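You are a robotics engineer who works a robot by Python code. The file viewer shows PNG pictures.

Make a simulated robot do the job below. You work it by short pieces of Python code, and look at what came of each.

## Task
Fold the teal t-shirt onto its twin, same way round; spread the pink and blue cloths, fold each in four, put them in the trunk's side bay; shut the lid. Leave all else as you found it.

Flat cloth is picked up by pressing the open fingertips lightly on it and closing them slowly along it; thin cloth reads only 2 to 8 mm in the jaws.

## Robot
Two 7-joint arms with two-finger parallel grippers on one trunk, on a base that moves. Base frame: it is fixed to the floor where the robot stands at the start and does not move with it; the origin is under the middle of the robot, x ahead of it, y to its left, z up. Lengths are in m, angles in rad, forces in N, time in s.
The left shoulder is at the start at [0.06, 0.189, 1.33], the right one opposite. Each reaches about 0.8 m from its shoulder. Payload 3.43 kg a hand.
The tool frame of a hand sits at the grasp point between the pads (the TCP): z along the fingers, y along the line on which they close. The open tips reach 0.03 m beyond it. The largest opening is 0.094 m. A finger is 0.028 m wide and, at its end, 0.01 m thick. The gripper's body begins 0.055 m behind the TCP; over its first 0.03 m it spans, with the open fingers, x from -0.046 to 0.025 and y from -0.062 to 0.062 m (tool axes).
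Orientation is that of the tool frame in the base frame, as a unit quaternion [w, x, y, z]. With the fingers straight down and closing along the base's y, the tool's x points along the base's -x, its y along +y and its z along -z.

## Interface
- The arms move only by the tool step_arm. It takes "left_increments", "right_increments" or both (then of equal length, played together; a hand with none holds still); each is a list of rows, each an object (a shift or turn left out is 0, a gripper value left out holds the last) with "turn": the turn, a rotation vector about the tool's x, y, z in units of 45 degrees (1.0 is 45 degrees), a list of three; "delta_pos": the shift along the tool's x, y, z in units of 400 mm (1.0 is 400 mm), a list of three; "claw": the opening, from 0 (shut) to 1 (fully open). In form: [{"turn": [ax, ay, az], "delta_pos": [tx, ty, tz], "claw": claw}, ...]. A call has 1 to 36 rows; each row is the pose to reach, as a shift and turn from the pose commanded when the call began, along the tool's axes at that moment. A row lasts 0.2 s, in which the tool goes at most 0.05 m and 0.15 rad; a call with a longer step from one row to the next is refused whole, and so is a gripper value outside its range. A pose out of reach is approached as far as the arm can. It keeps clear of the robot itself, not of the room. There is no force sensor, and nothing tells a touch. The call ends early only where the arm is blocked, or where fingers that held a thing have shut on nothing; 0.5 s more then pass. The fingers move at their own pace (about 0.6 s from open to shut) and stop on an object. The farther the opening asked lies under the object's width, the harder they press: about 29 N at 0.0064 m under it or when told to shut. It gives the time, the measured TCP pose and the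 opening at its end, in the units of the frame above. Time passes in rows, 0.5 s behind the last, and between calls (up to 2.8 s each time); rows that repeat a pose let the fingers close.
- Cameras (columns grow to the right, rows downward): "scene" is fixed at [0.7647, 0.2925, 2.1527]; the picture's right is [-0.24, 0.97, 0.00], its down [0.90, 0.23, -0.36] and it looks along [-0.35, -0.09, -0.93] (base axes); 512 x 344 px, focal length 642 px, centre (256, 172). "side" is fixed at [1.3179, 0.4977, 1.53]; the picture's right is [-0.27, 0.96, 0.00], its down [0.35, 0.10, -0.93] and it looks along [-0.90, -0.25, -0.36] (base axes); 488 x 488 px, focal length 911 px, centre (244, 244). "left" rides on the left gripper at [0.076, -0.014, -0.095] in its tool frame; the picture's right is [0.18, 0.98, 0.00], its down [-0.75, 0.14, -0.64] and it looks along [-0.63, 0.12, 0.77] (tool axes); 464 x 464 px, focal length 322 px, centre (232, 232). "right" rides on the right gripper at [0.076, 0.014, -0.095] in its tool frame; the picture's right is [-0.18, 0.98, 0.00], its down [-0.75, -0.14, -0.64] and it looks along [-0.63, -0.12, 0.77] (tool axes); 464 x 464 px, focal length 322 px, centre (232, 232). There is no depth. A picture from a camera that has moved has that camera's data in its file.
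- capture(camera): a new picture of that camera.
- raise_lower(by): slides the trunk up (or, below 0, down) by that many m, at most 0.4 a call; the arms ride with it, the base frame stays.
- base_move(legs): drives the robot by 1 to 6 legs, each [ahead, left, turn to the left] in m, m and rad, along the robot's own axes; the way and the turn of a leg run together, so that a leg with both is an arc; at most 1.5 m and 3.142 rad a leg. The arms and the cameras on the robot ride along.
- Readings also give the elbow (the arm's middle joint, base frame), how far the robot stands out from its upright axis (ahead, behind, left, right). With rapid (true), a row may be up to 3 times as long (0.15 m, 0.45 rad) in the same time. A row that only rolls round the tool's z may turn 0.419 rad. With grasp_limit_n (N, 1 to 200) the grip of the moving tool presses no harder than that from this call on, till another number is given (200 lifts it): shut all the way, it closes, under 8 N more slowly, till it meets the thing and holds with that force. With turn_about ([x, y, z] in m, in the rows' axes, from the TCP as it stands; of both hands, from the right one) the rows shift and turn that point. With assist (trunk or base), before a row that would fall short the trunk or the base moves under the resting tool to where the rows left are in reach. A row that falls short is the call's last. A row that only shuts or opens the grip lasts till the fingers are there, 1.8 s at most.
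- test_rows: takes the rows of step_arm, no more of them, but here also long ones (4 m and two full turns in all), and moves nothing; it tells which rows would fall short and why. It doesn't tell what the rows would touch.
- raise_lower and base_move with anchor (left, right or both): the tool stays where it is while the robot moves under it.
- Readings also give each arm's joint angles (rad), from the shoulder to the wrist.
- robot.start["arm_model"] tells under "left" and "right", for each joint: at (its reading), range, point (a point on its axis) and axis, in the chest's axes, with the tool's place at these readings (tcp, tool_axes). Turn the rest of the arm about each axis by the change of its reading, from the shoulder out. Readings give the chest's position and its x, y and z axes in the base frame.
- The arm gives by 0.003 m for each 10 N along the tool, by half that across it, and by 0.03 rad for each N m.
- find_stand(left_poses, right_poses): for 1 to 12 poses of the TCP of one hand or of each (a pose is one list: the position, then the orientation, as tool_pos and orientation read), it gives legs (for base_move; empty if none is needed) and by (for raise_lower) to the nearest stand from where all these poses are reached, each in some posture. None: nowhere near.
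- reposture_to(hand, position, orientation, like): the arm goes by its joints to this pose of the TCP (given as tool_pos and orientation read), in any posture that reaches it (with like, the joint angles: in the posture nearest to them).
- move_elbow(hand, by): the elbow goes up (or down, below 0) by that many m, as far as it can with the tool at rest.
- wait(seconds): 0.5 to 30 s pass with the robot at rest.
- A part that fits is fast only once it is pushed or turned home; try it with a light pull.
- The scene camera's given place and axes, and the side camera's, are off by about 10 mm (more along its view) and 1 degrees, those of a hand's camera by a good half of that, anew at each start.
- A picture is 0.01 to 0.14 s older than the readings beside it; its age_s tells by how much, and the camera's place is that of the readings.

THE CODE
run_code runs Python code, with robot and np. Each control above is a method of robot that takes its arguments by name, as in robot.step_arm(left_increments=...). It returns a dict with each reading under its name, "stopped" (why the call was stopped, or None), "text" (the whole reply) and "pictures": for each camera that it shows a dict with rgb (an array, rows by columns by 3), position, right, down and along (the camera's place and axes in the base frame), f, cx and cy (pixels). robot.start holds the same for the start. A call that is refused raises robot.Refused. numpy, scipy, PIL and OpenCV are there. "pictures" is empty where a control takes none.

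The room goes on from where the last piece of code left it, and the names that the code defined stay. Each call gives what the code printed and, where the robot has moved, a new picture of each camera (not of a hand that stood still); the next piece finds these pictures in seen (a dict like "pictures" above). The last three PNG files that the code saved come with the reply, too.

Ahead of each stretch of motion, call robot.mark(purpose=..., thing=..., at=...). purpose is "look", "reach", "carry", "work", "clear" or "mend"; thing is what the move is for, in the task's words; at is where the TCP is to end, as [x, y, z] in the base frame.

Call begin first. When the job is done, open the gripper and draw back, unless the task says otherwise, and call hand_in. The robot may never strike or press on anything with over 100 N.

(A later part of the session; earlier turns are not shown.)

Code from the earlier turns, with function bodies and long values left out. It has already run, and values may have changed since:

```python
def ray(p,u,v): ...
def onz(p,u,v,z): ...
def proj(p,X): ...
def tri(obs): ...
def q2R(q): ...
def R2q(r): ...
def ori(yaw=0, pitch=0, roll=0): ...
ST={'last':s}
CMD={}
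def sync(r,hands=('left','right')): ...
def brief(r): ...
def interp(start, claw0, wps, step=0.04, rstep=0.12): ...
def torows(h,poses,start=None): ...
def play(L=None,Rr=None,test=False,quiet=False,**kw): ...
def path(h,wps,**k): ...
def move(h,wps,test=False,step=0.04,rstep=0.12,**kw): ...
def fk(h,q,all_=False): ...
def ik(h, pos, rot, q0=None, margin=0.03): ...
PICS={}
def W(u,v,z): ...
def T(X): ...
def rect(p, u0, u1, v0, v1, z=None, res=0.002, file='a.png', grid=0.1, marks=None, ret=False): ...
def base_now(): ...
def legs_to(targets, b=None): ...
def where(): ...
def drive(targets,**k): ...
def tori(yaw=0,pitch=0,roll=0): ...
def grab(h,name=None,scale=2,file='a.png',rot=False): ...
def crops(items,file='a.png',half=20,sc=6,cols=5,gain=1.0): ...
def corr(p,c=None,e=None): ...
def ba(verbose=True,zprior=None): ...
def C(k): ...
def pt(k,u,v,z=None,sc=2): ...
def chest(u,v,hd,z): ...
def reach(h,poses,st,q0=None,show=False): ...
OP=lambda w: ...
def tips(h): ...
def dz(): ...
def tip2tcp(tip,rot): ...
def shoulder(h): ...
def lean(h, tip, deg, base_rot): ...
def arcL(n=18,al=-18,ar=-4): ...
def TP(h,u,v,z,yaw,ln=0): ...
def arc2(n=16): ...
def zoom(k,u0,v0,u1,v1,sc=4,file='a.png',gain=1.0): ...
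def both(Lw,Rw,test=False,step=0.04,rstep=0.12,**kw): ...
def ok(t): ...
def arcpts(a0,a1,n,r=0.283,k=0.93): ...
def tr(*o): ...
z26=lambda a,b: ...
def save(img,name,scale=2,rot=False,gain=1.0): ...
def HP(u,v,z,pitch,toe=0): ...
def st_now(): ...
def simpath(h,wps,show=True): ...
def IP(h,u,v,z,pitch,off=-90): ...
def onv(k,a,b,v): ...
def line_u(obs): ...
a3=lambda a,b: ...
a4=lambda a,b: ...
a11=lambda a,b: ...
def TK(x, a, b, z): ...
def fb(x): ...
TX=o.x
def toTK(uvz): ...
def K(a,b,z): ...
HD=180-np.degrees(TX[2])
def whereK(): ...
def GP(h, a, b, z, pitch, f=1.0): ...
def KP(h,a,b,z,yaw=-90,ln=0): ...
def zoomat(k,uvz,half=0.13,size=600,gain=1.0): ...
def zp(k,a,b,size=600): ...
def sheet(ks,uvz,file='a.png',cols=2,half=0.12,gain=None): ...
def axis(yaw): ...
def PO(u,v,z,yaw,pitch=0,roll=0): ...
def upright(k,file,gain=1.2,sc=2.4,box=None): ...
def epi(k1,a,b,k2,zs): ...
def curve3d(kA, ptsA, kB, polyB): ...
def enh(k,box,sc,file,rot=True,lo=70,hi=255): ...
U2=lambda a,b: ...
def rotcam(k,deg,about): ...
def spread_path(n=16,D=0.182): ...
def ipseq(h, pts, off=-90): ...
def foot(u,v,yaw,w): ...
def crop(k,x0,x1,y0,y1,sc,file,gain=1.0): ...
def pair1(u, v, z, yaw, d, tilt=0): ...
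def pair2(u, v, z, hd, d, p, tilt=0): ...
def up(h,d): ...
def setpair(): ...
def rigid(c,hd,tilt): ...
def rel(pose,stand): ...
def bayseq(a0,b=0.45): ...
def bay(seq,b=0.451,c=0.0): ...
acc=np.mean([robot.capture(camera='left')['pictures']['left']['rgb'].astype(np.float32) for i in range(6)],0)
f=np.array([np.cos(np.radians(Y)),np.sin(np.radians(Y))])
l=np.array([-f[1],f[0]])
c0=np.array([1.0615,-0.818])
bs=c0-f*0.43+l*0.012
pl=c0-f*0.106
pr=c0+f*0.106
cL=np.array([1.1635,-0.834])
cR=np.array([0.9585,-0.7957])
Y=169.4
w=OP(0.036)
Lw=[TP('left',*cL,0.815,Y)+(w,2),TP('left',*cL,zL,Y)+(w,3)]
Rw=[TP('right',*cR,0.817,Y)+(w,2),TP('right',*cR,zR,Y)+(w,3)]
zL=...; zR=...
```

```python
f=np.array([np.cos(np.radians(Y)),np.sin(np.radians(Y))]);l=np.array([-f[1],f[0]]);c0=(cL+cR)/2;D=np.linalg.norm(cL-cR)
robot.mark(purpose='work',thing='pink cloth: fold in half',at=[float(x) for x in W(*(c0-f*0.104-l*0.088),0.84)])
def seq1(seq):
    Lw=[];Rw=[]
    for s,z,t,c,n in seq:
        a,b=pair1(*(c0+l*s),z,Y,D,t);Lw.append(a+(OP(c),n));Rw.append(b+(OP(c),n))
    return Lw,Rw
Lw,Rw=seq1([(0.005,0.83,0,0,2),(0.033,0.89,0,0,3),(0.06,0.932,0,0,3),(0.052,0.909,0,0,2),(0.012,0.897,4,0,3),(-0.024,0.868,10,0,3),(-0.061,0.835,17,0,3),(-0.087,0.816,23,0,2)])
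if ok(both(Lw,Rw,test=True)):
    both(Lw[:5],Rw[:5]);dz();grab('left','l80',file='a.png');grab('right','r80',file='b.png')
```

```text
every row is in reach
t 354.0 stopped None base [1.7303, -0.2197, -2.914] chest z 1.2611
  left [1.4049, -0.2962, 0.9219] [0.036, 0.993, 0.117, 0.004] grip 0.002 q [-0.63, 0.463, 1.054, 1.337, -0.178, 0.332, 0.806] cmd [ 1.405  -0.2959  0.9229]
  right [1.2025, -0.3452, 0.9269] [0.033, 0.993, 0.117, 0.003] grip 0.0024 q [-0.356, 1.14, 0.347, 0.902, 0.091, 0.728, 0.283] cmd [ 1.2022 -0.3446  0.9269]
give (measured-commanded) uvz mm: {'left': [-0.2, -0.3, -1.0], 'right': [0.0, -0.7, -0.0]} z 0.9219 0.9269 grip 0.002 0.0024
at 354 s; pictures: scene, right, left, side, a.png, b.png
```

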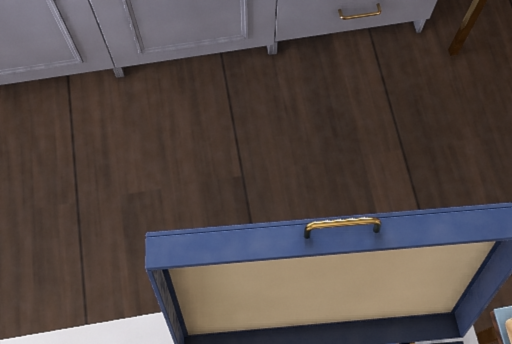

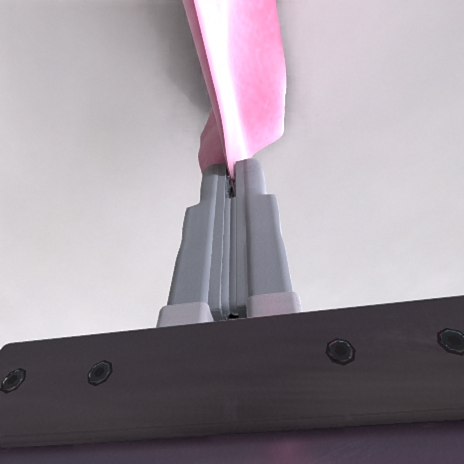

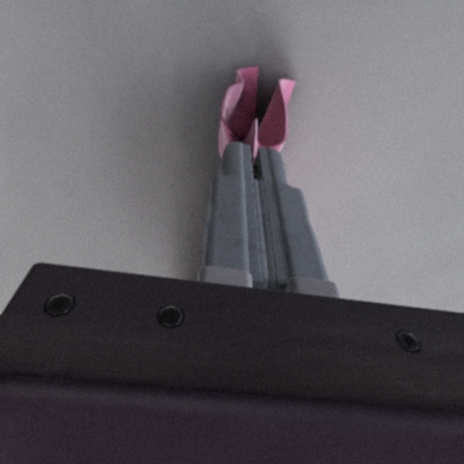

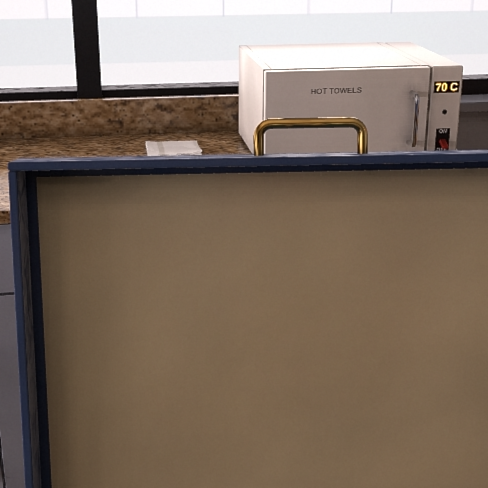

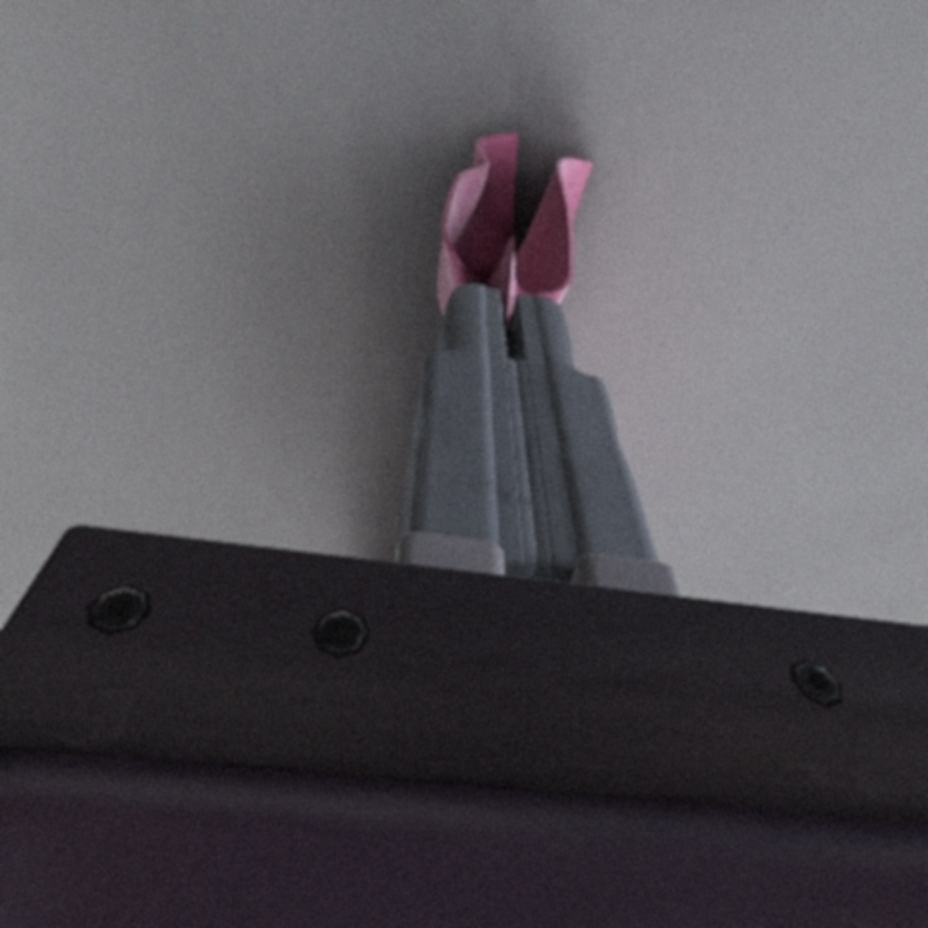

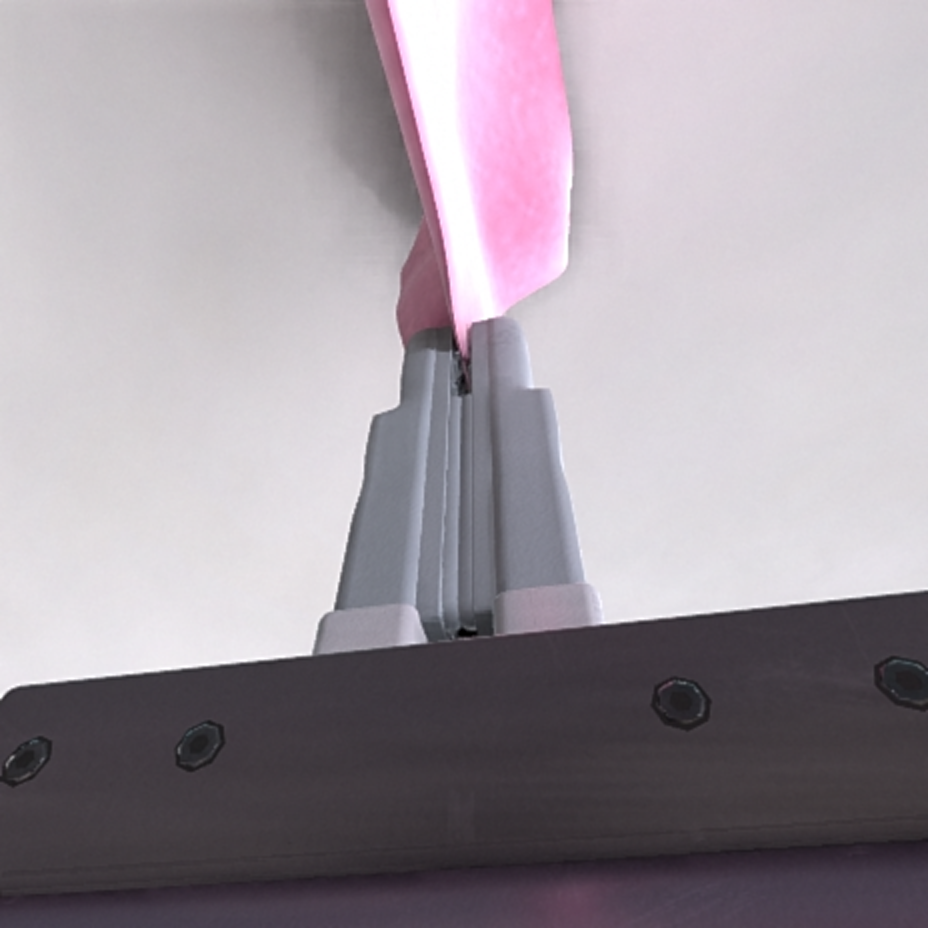

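```python
crop('r80',160,310,20,180,6,'a.png',1.0)
c=C('r80')
def proj(c,X): D_=X-c['position'];z=D_@c['along'];return np.array([c['cx']+c['f']*(D_@c['right'])/z,c['cy']+c['f']*(D_@c['down'])/z])
tr_=np.mean(tips('right'),0)
for z in(0.897,0.87,0.84,0.80): print(z,((proj(c,W(*(tr_[:2]+f*0.017),z))-[160,20])*6).round())
for x,y in((200,140),(212,108),(283,135),(286,80)):
    q=pt('r80',x,y,0.80,1)[:2]-tr_[:2];print(x,y,'ahead',round(q@f,3),'left',round(q@l,3))
```

```text
0.897 [ 481. 1193.]
0.87 [ 457. 1016.]
0.84 [437. 862.]
0.8 [416. 706.]
200 140 ahead 0.014 left -0.021
212 108 ahead -0.005 left -0.007
283 135 ahead 0.023 left 0.038
286 80 ahead -0.013 left 0.043
at 354 s; pictures: a.png
```

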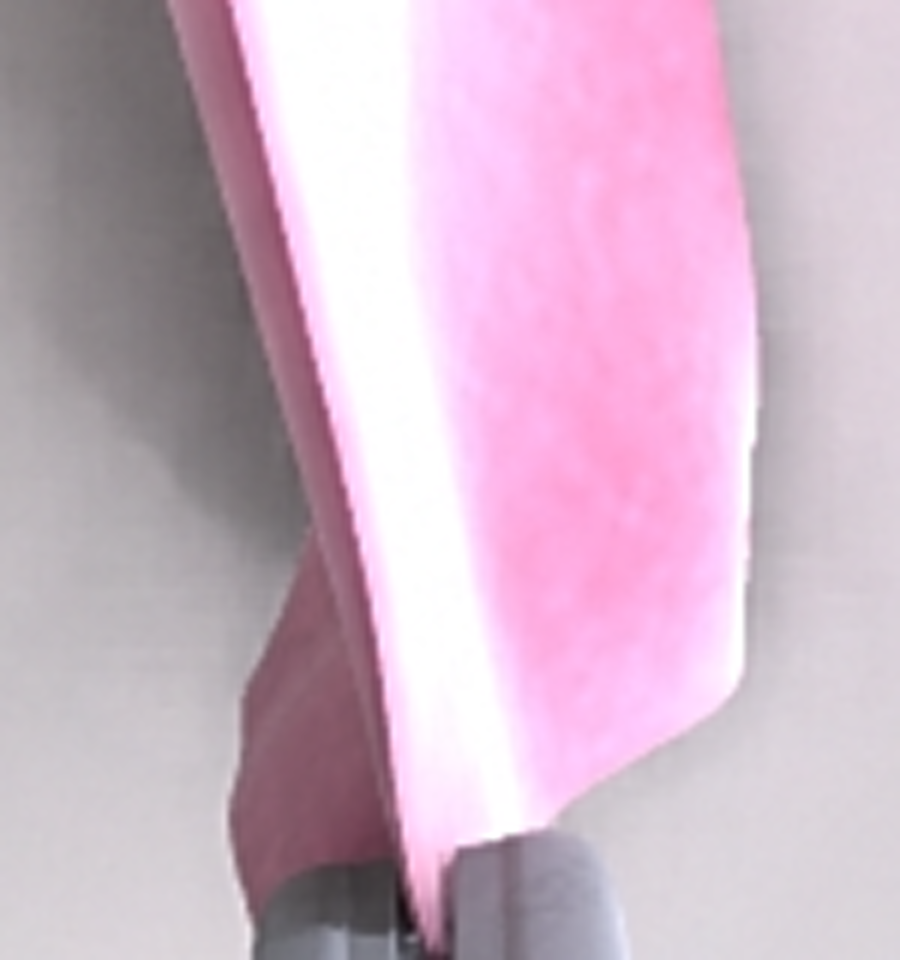

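```python
if ok(both(Lw[5:],Rw[5:],test=True)):
    both(Lw[5:],Rw[5:],quiet=True);dz();grab('left','l81',file='a.png');grab('right','r81',file='b.png')
```

```text
every row is in reach
give (measured-commanded) uvz mm: {'left': [-0.2, -0.6, -0.8], 'right': [0.2, -1.0, 0.4]} z 0.8388 0.844 grip 0.002 0.0024
at 356 s; pictures: scene, right, left, side, a.png, b.png
```

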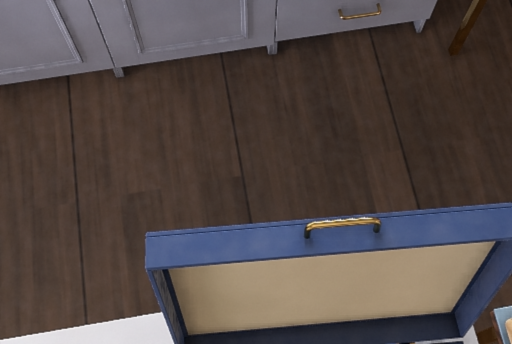

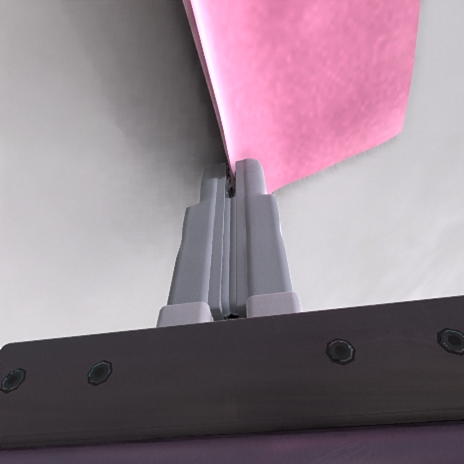

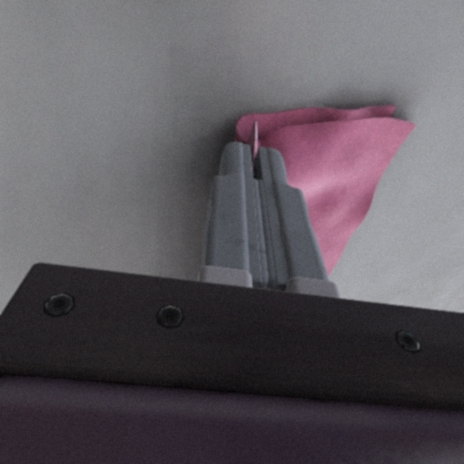

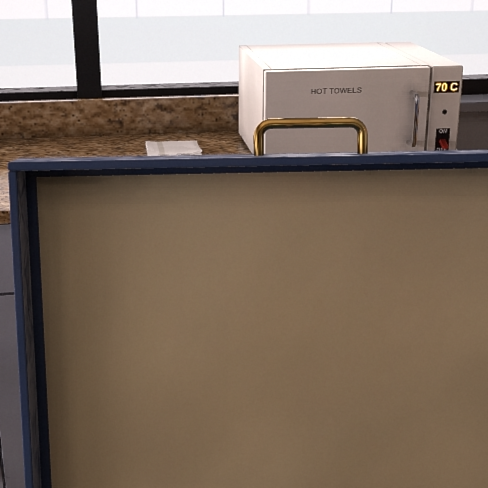

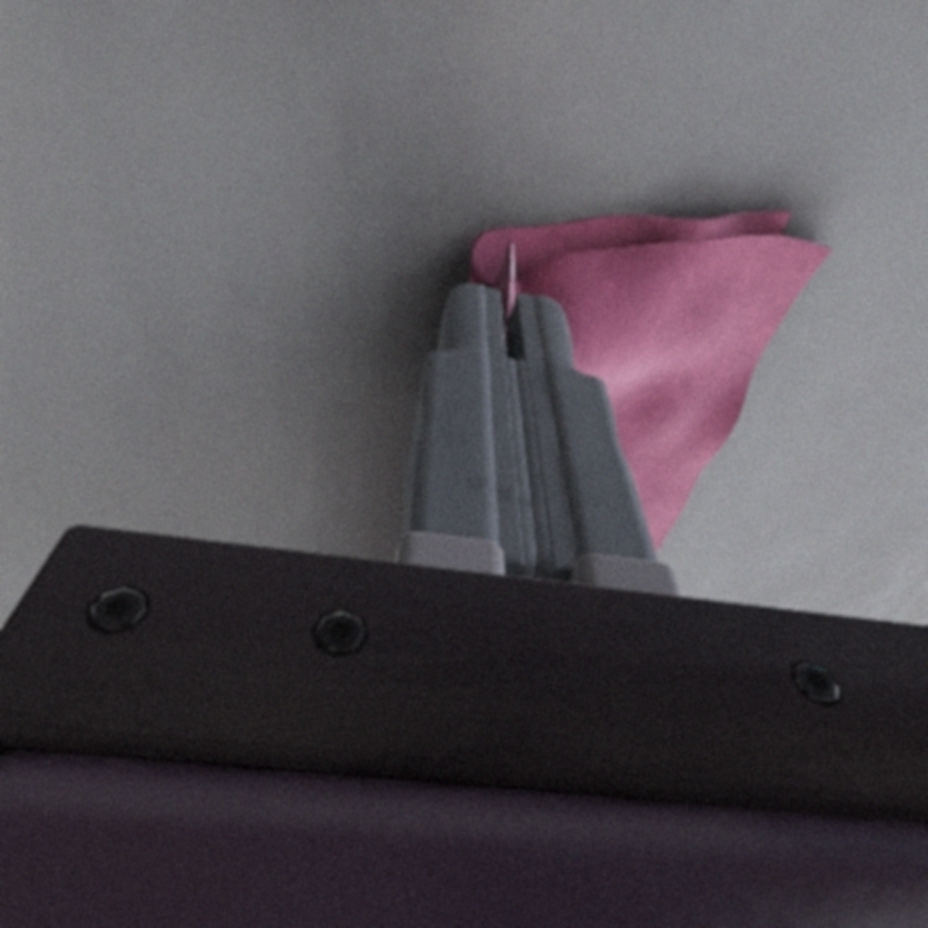

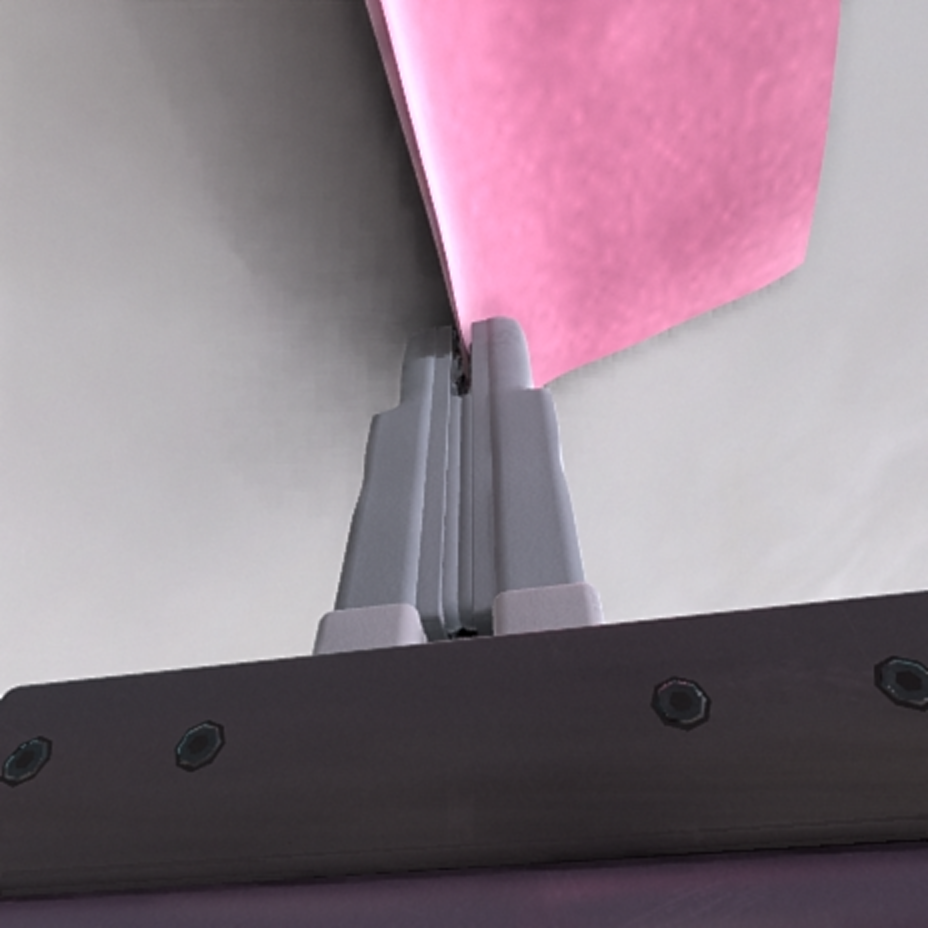

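```python
robot.mark(purpose='clear',thing='pink cloth',at=[float(x) for x in W(*(c0+l*0.043),0.955)])
Lw,Rw=seq1([(-0.089,0.817,21,0.02,3),(-0.107,0.826,13,0.02,2),(-0.112,0.855,5,0.025,2)])
Lw+=[TP('left',*(c0-f*0.08+l*0.008),0.91,Y-40)+(OP(0.04),),PO(*(c0+l*0.043),0.925,Y-90,3)+(OP(0.04),)]
Rw+=[TP('right',*(c0+f*0.08-l*0.152),0.91,Y+42)+(OP(0.04),),PO(*(c0-l*0.127),0.93,Y+90,4)+(OP(0.04),)]
if ok(both(Lw,Rw,test=True)):
    both(Lw,Rw,rstep=0.14);grab('left','l82',file=None);grab('right','r82',file='c.png')
    rect(C('l82'),0.90,1.24,-0.90,-0.64,z=0.801,res=0.0004,grid=0.05,file='a.png');rect(C('r82'),0.90,1.24,-0.90,-0.64,z=0.801,res=0.0004,grid=0.05,file='b.png')
```

```text
every row is in reach
t 360.7 stopped None base [1.7303, -0.2197, -2.914] chest z 1.2653
  left [1.312, -0.3555, 0.9543] [-0.019, 0.784, -0.62, -0.023] grip 0.04 q [-0.347, 0.586, 0.852, 1.23, 0.126, 0.459, -1.332] cmd [ 1.3116 -0.3539  0.955 ]
  right [1.2717, -0.1854, 0.96] [0.027, 0.617, 0.786, -0.021] grip 0.0404 q [-0.101, 0.574, 0.752, 1.429, 0.187, 0.382, -1.655] cmd [ 1.2711 -0.1851  0.9599]
at 361 s; pictures: scene, right, left, side, c.png, a.png, b.png
```

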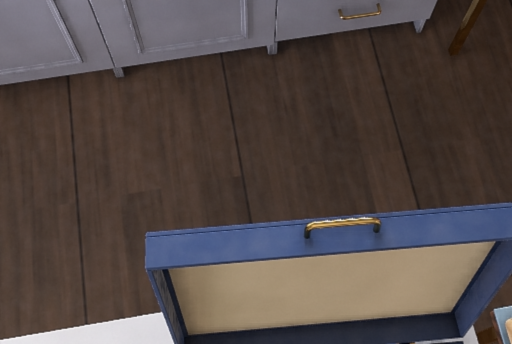

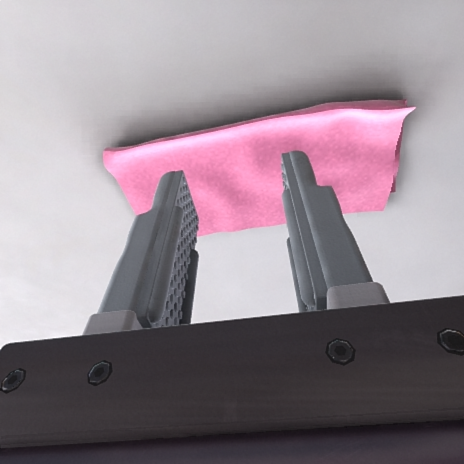

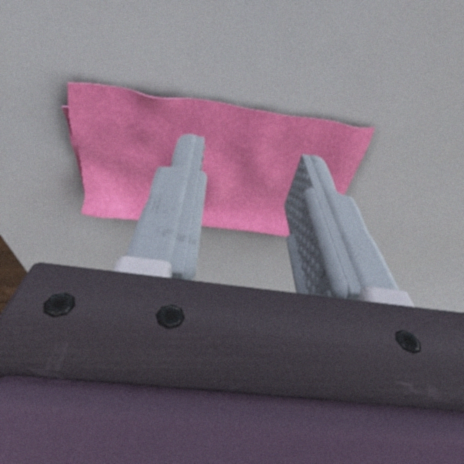

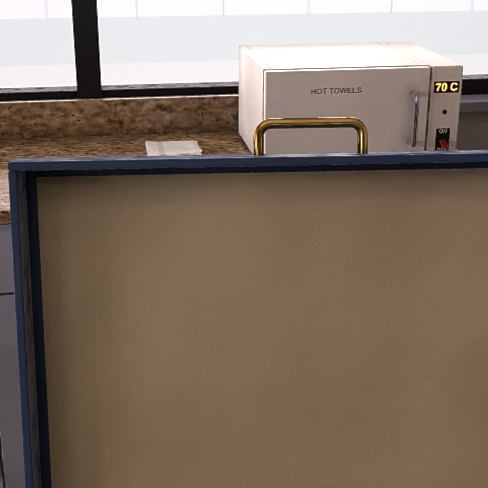

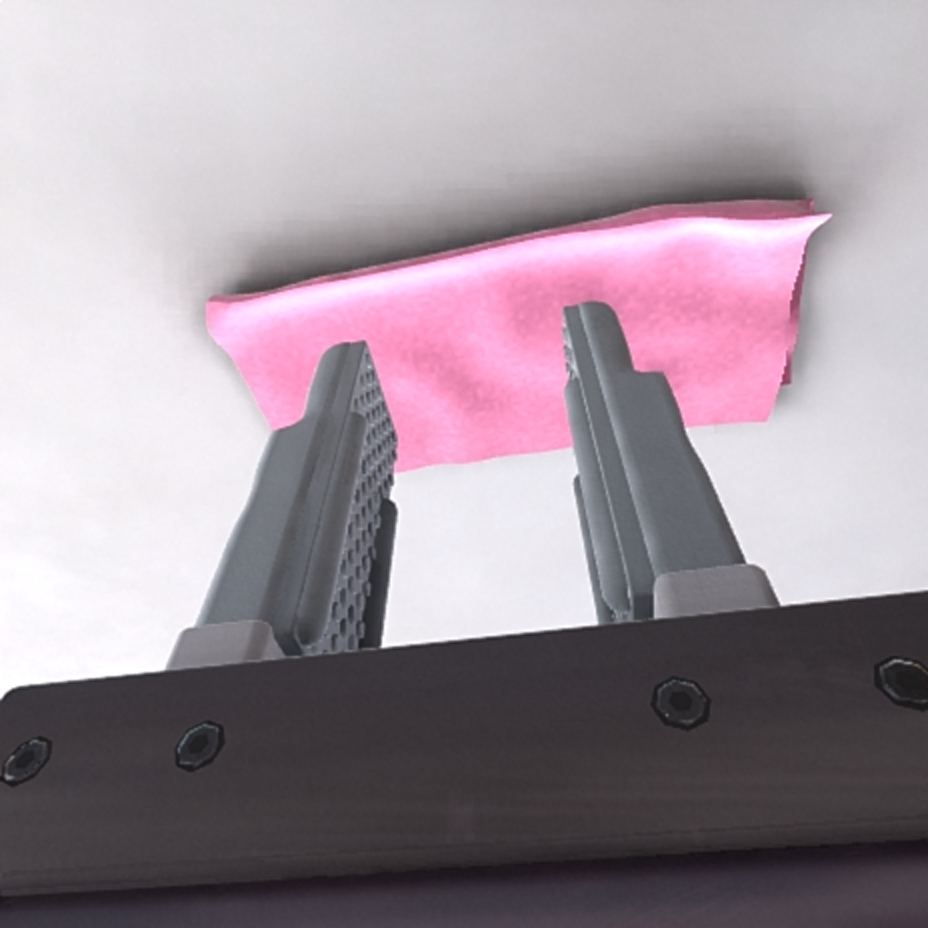

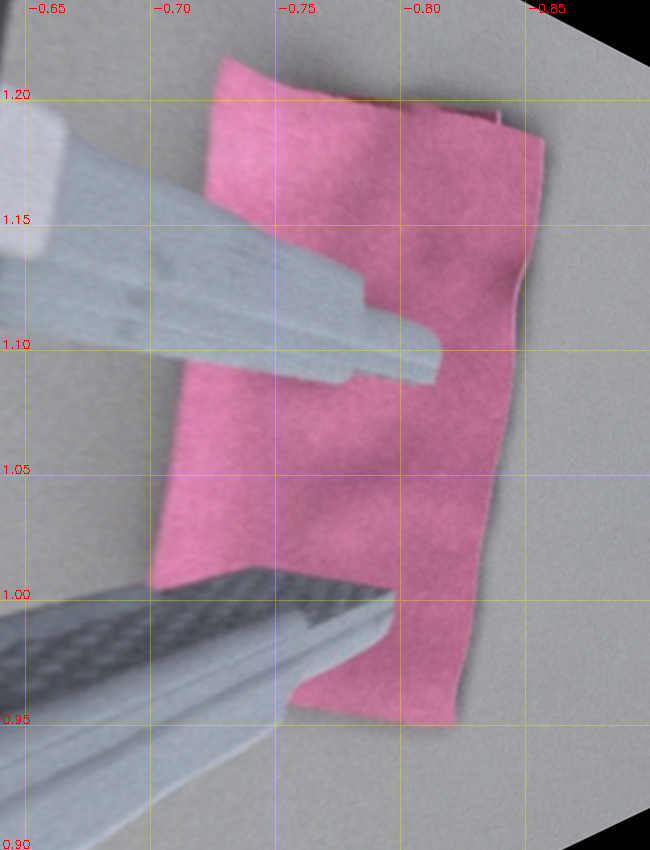

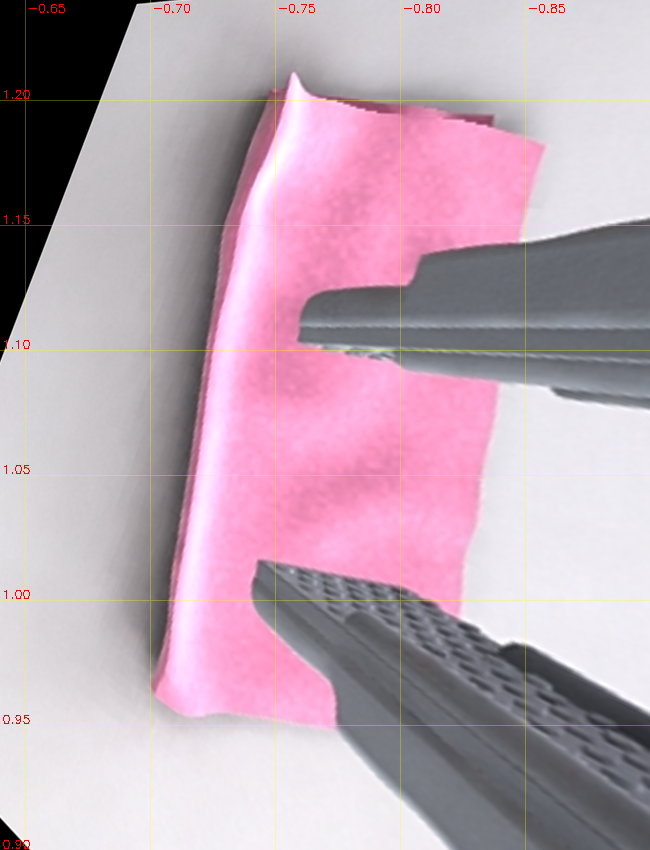

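```python
cL=np.array([1.0735,-0.8144]);cR=np.array([1.0785,-0.732]);HDp=171.5;pL=3;pR=10;zL=0.7966;zR=0.8026;w=OP(0.04)
keep=dict(CMD)
CMD['left']=PO(*cL,zL+0.001,HDp-90,pL);CMD['right']=PO(*cR,zR,HDp+90,pR);setpair();CMD.update(keep)
both([PO(*cL,zL,HDp-90,pL)+(w,)],[PO(*cR,zR,HDp+90,pR)+(w,)],test=True)
def bayP(a0): return [(a0+0.04,1.03,12,1),(a0+0.09,0.97,22,2),(a0+0.118,0.93,26,3),(a0+0.112,0.912,26,2),(a0+0.072,0.90,26,4),(a0+0.044,0.875,25,3),(a0+0.018,0.847,24,3),(a0,0.828,23,2)]
for stand in [(1.62,0.10,HD),(1.65,0.14,HD),(1.68,0.14,HD),(1.70,0.18,HD)]:
    print(stand,toTK([stand[0],stand[1],0]),end=' ')
    P=[[rel(x,stand) for x in rigid(TK(TX,a,0.451,z),HD+5,t)] for a,z,t,n in bayP(0.085)]
    both([p[0]+(0.0,) for p in P],[p[1]+(0.0,) for p in P],test=True)
```

```text
pair [ 1.076  -0.7732  0.8026] hd 176.5
every row is in reach
(1.62, 0.1, np.float64(175.46225334141417)) [-0.477  0.343  0.   ] every row is in reach
(1.65, 0.14, np.float64(175.46225334141417)) [-0.504  0.385  0.   ] every row is in reach
(1.68, 0.14, np.float64(175.46225334141417)) [-0.534  0.388  0.   ] left hand would fall short: row 7, 9, 10, 11, 12, 13 (row 7: joint 6 at its end (1 is at the shoulder); short by 0.01 m and 0.0 rad; another posture of the arm reaches the last pose; with assist the robot looks for a place from which the rows are in reach)
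right hand would fall short: row 11 (row 11: the arm is stretched; short by 0.005 m and 0.0 rad; another posture of the arm reaches the last pose; with assist the robot looks for a place from which the rows are in reach)
(1.7, 0.18, np.float64(175.46225334141417)) [-0.551  0.429  0.   ] left hand would fall short: row 7, 8, 9, 10, 11, 12, 13 (row 7: joint 6 at its end (1 is at the shoulder); short by 0.014 m and 0.017 rad; another posture of the arm reaches the last pose; with assist the robot looks for a place from which the rows are in reach)
right hand would fall short: row 9, 10, 11, 12, 13 (row 9: the arm is stretched; short by 0.007 m and 0.017 rad; another posture of the arm reaches the last pose; with assist the robot looks for a place from which the rows are in reach)
at 361 s; pictures: scene, side
```

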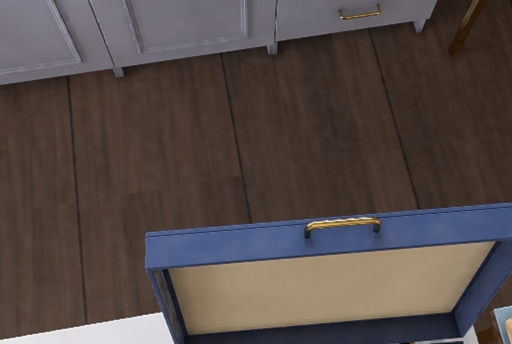

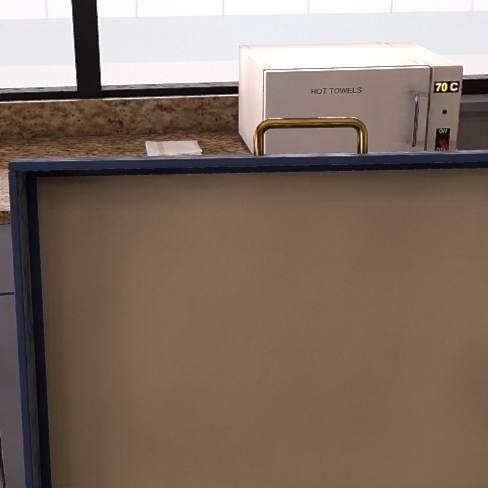

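```python
cL=np.array([1.072,-0.8144]);HDp=172.3;l=np.array([-np.sin(np.radians(HDp)),np.cos(np.radians(HDp))])
robot.mark(purpose='reach',thing='pink cloth, middle of the half-folded strip',at=[float(x) for x in W(*cL,0.828)])
Lw=[PO(*(cL+l*0.014),0.83,HDp-90,pL)+(w,),PO(*(cL+l*0.008),0.808,HDp-90,pL)+(w,2),PO(*cL,0.802,HDp-90,pL)+(w,2),PO(*cL,zL,HDp-90,pL)+(w,1)]
Rw=[PO(*(cR+l*0.012),0.835,HDp+90,pR)+(w,),PO(*(cR+l*0.008),0.813,HDp+90,pR)+(w,2),PO(*cR,0.8065,HDp+90,pR)+(w,2),PO(*cR,zR,HDp+90,pR)+(w,1)]
if ok(both(Lw,Rw,test=True)):
    both(Lw,Rw);dz();grab('left','l83',file='a.png');grab('right','r83',file='b.png')
```

```text
every row is in reach
t 362.7 stopped None base [1.7304, -0.2197, -2.914] chest z 1.2655
  left [1.3116, -0.3077, 0.8282] [-0.015, 0.8, -0.599, -0.022] grip 0.04 q [-0.466, 1.038, 0.787, 0.939, 0.129, 0.351, -1.166] cmd [ 1.3115 -0.3072  0.8266]
  right [1.2816, -0.2234, 0.8344] [0.068, 0.597, 0.798, -0.052] grip 0.04 q [-0.15, 0.953, 0.859, 1.038, 0.567, 0.319, -2.023] cmd [ 1.2819 -0.2228  0.8321]
give (measured-commanded) uvz mm: {'left': [-0.2, -0.5, 1.6], 'right': [-0.5, -0.4, 2.3]} z 0.8282 0.8344 grip 0.04 0.04
at 363 s; pictures: scene, right, left, side, a.png, b.png
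```

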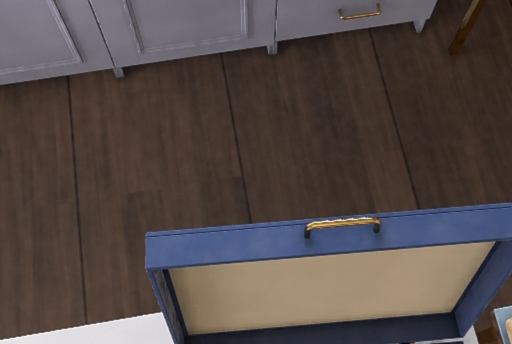

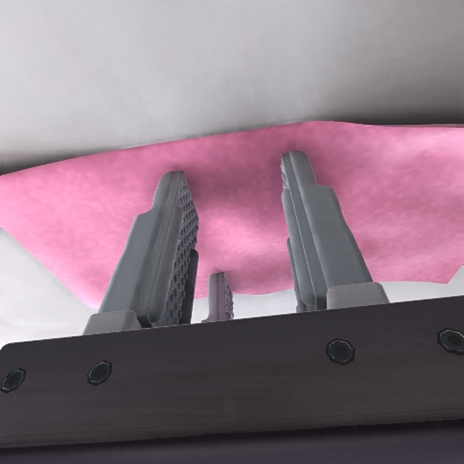

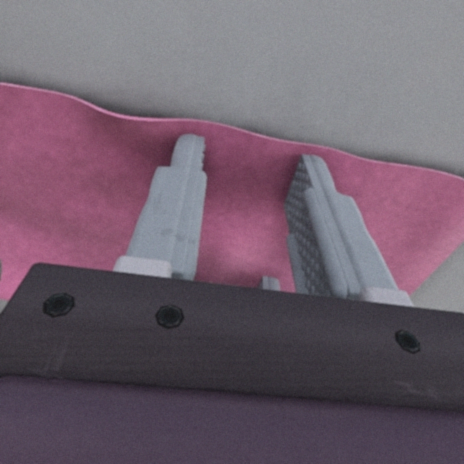

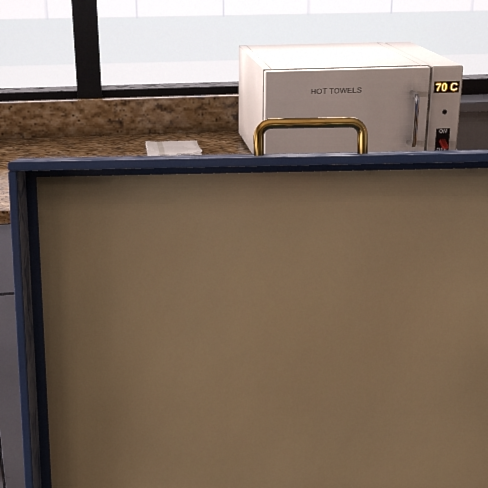

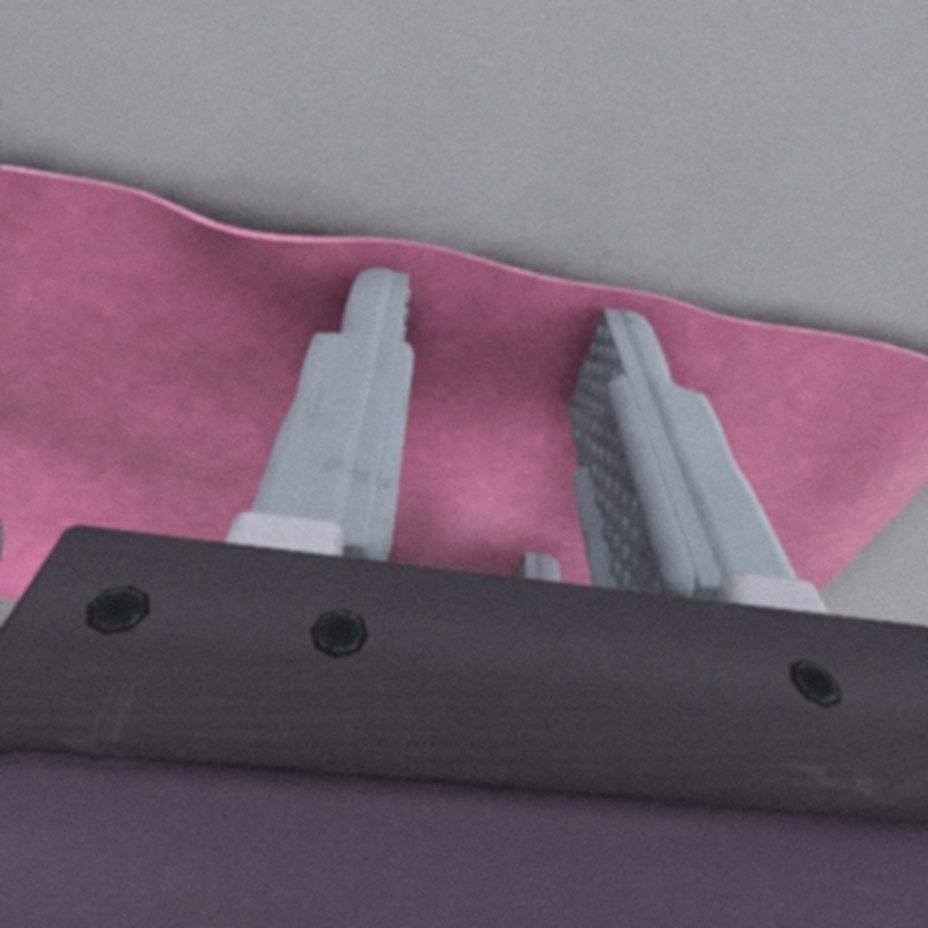

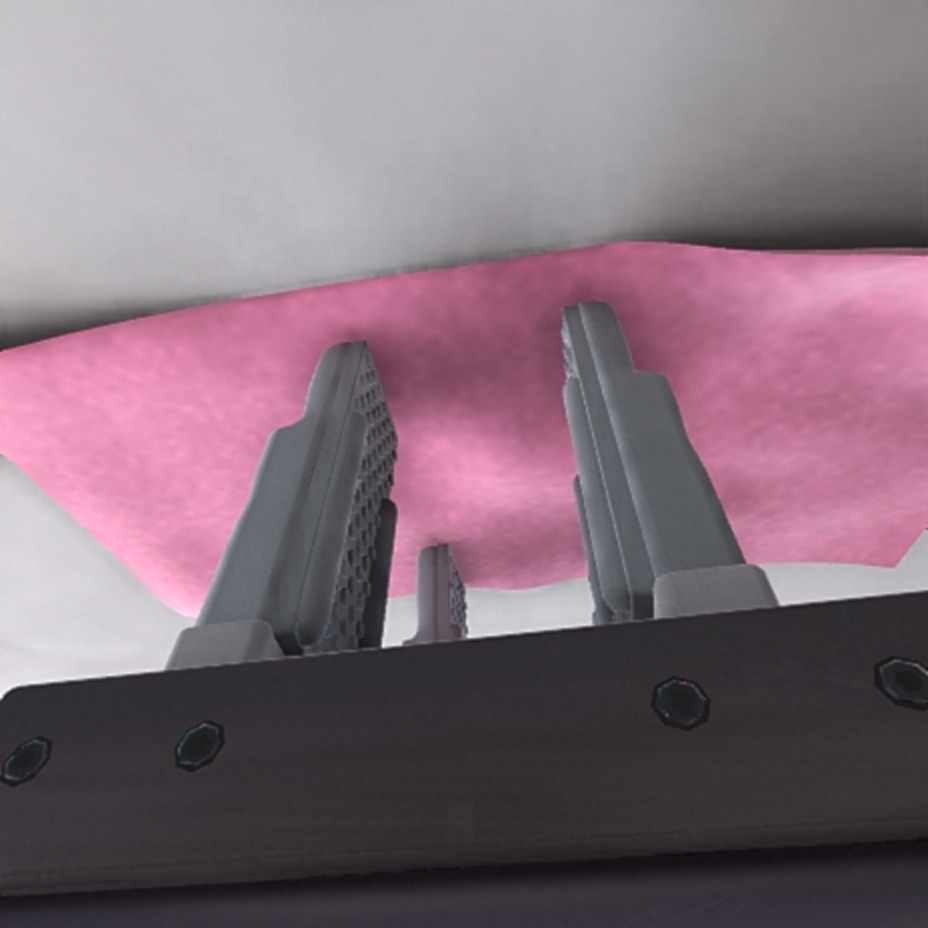

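```python
both([PO(*cL,zL,HDp-90,pL)+(0.0,8)],[PO(*cR,zR,HDp+90,pR)+(0.0,8)],quiet=True);dz();grab('left','l84',file='a.png');grab('right','r84',file='b.png')
```

```text
give (measured-commanded) uvz mm: {'left': [-0.8, -0.1, 1.6], 'right': [-0.8, -0.2, 2.3]} z 0.8282 0.8344 grip 0.0024 0.0024
at 366 s; pictures: scene, right, left, side, a.png, b.png
```

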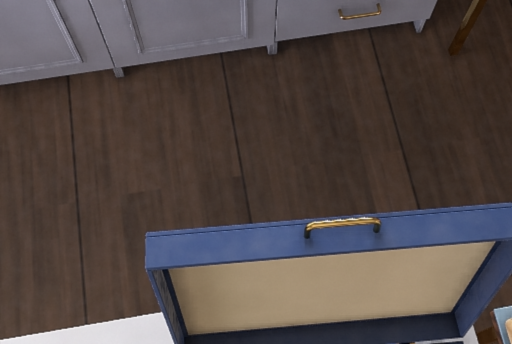

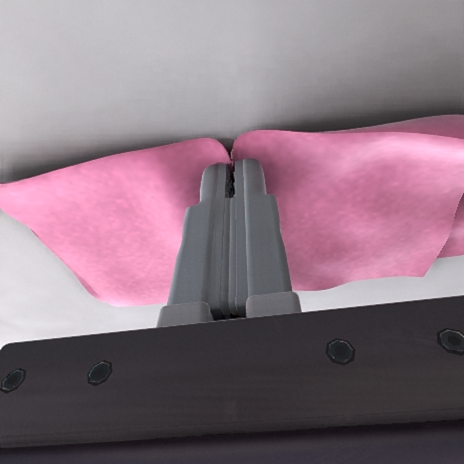

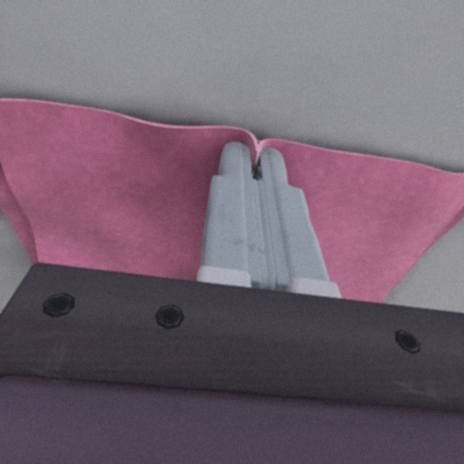

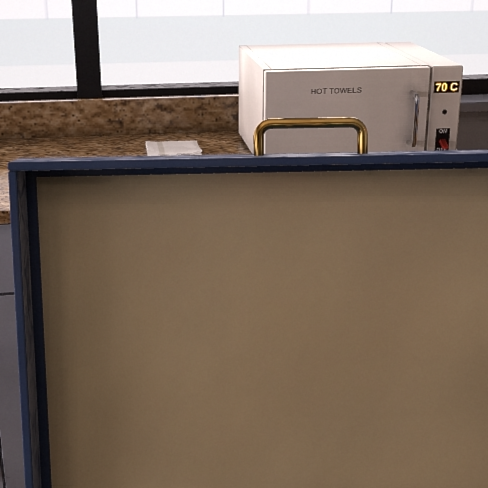

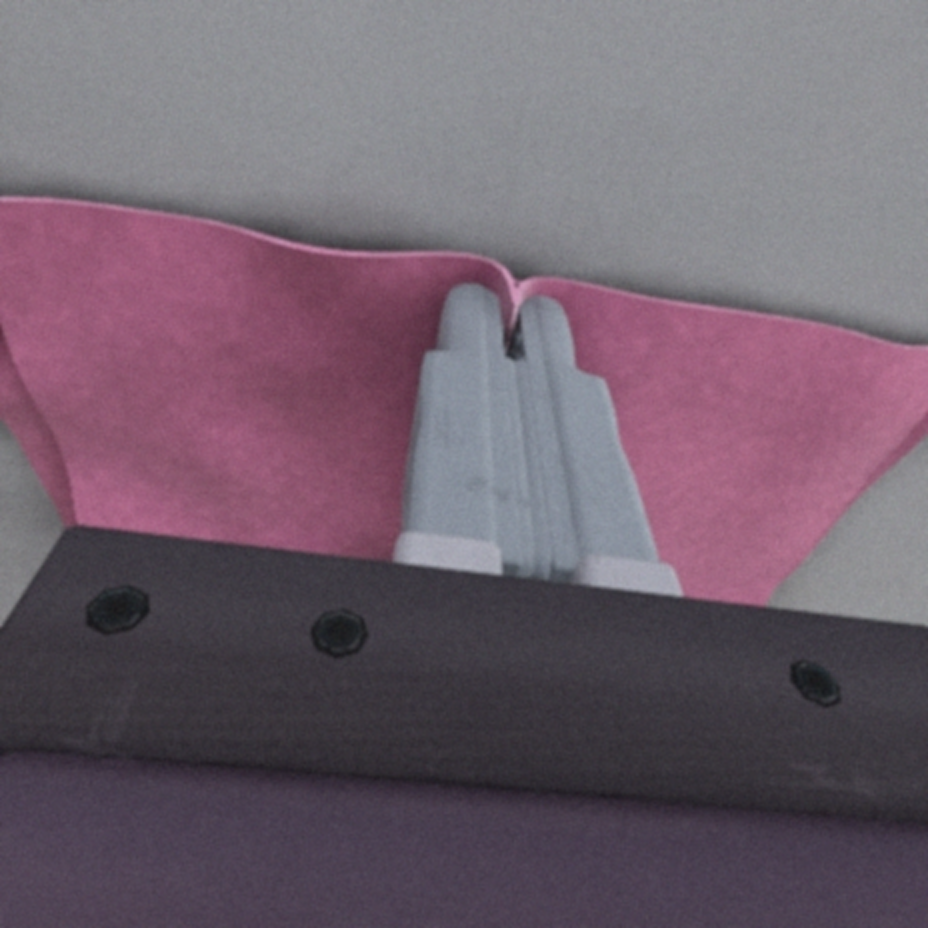

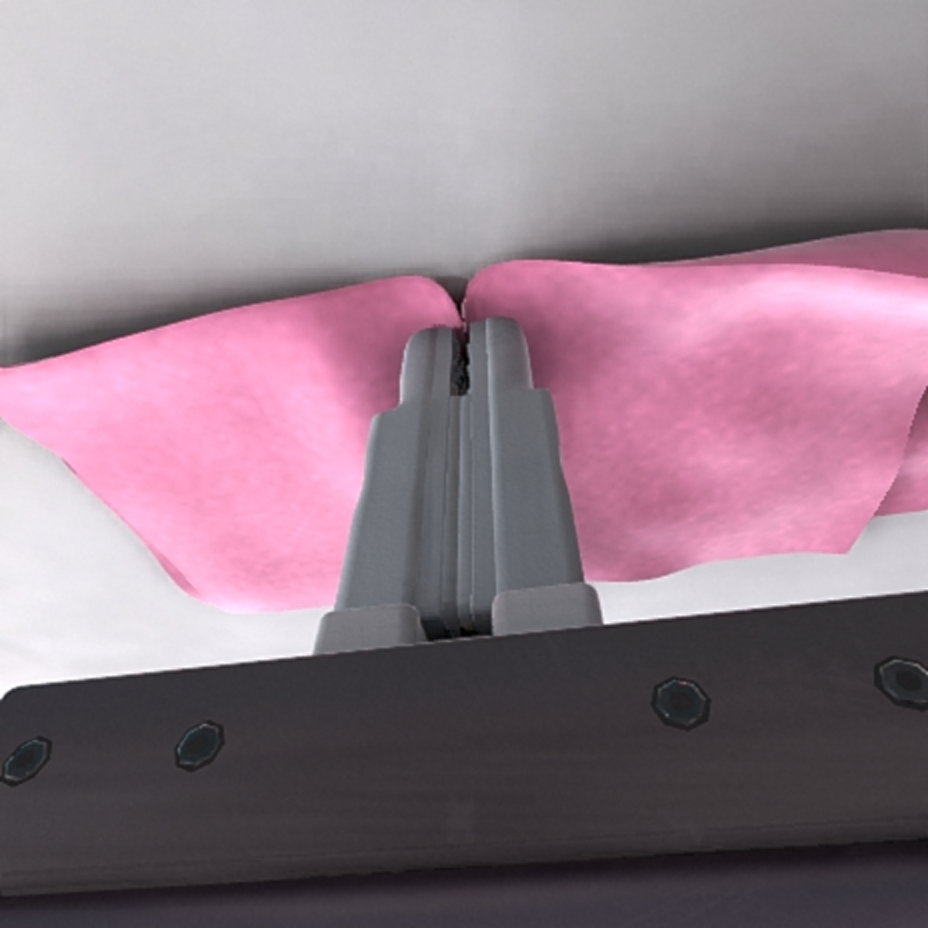

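```python
robot.mark(purpose='mend',thing='pink cloth: only the upper ply was gripped',at=[float(x) for x in W(*(cR-l*0.011),0.832)])
both([PO(*cL,zL,HDp-90,pL)+(OP(0.042),7)],[PO(*cR,zR,HDp+90,pR)+(OP(0.042),7)],quiet=True);dz();grab('left','l85',file='a.png');grab('right','r85',file='b.png')
```

```text
give (measured-commanded) uvz mm: {'left': [-0.9, 0.3, 1.7], 'right': [-0.6, 0.2, 2.2]} z 0.8283 0.8343 grip 0.0412 0.0412
at 374 s; pictures: scene, right, left, side, a.png, b.png
```

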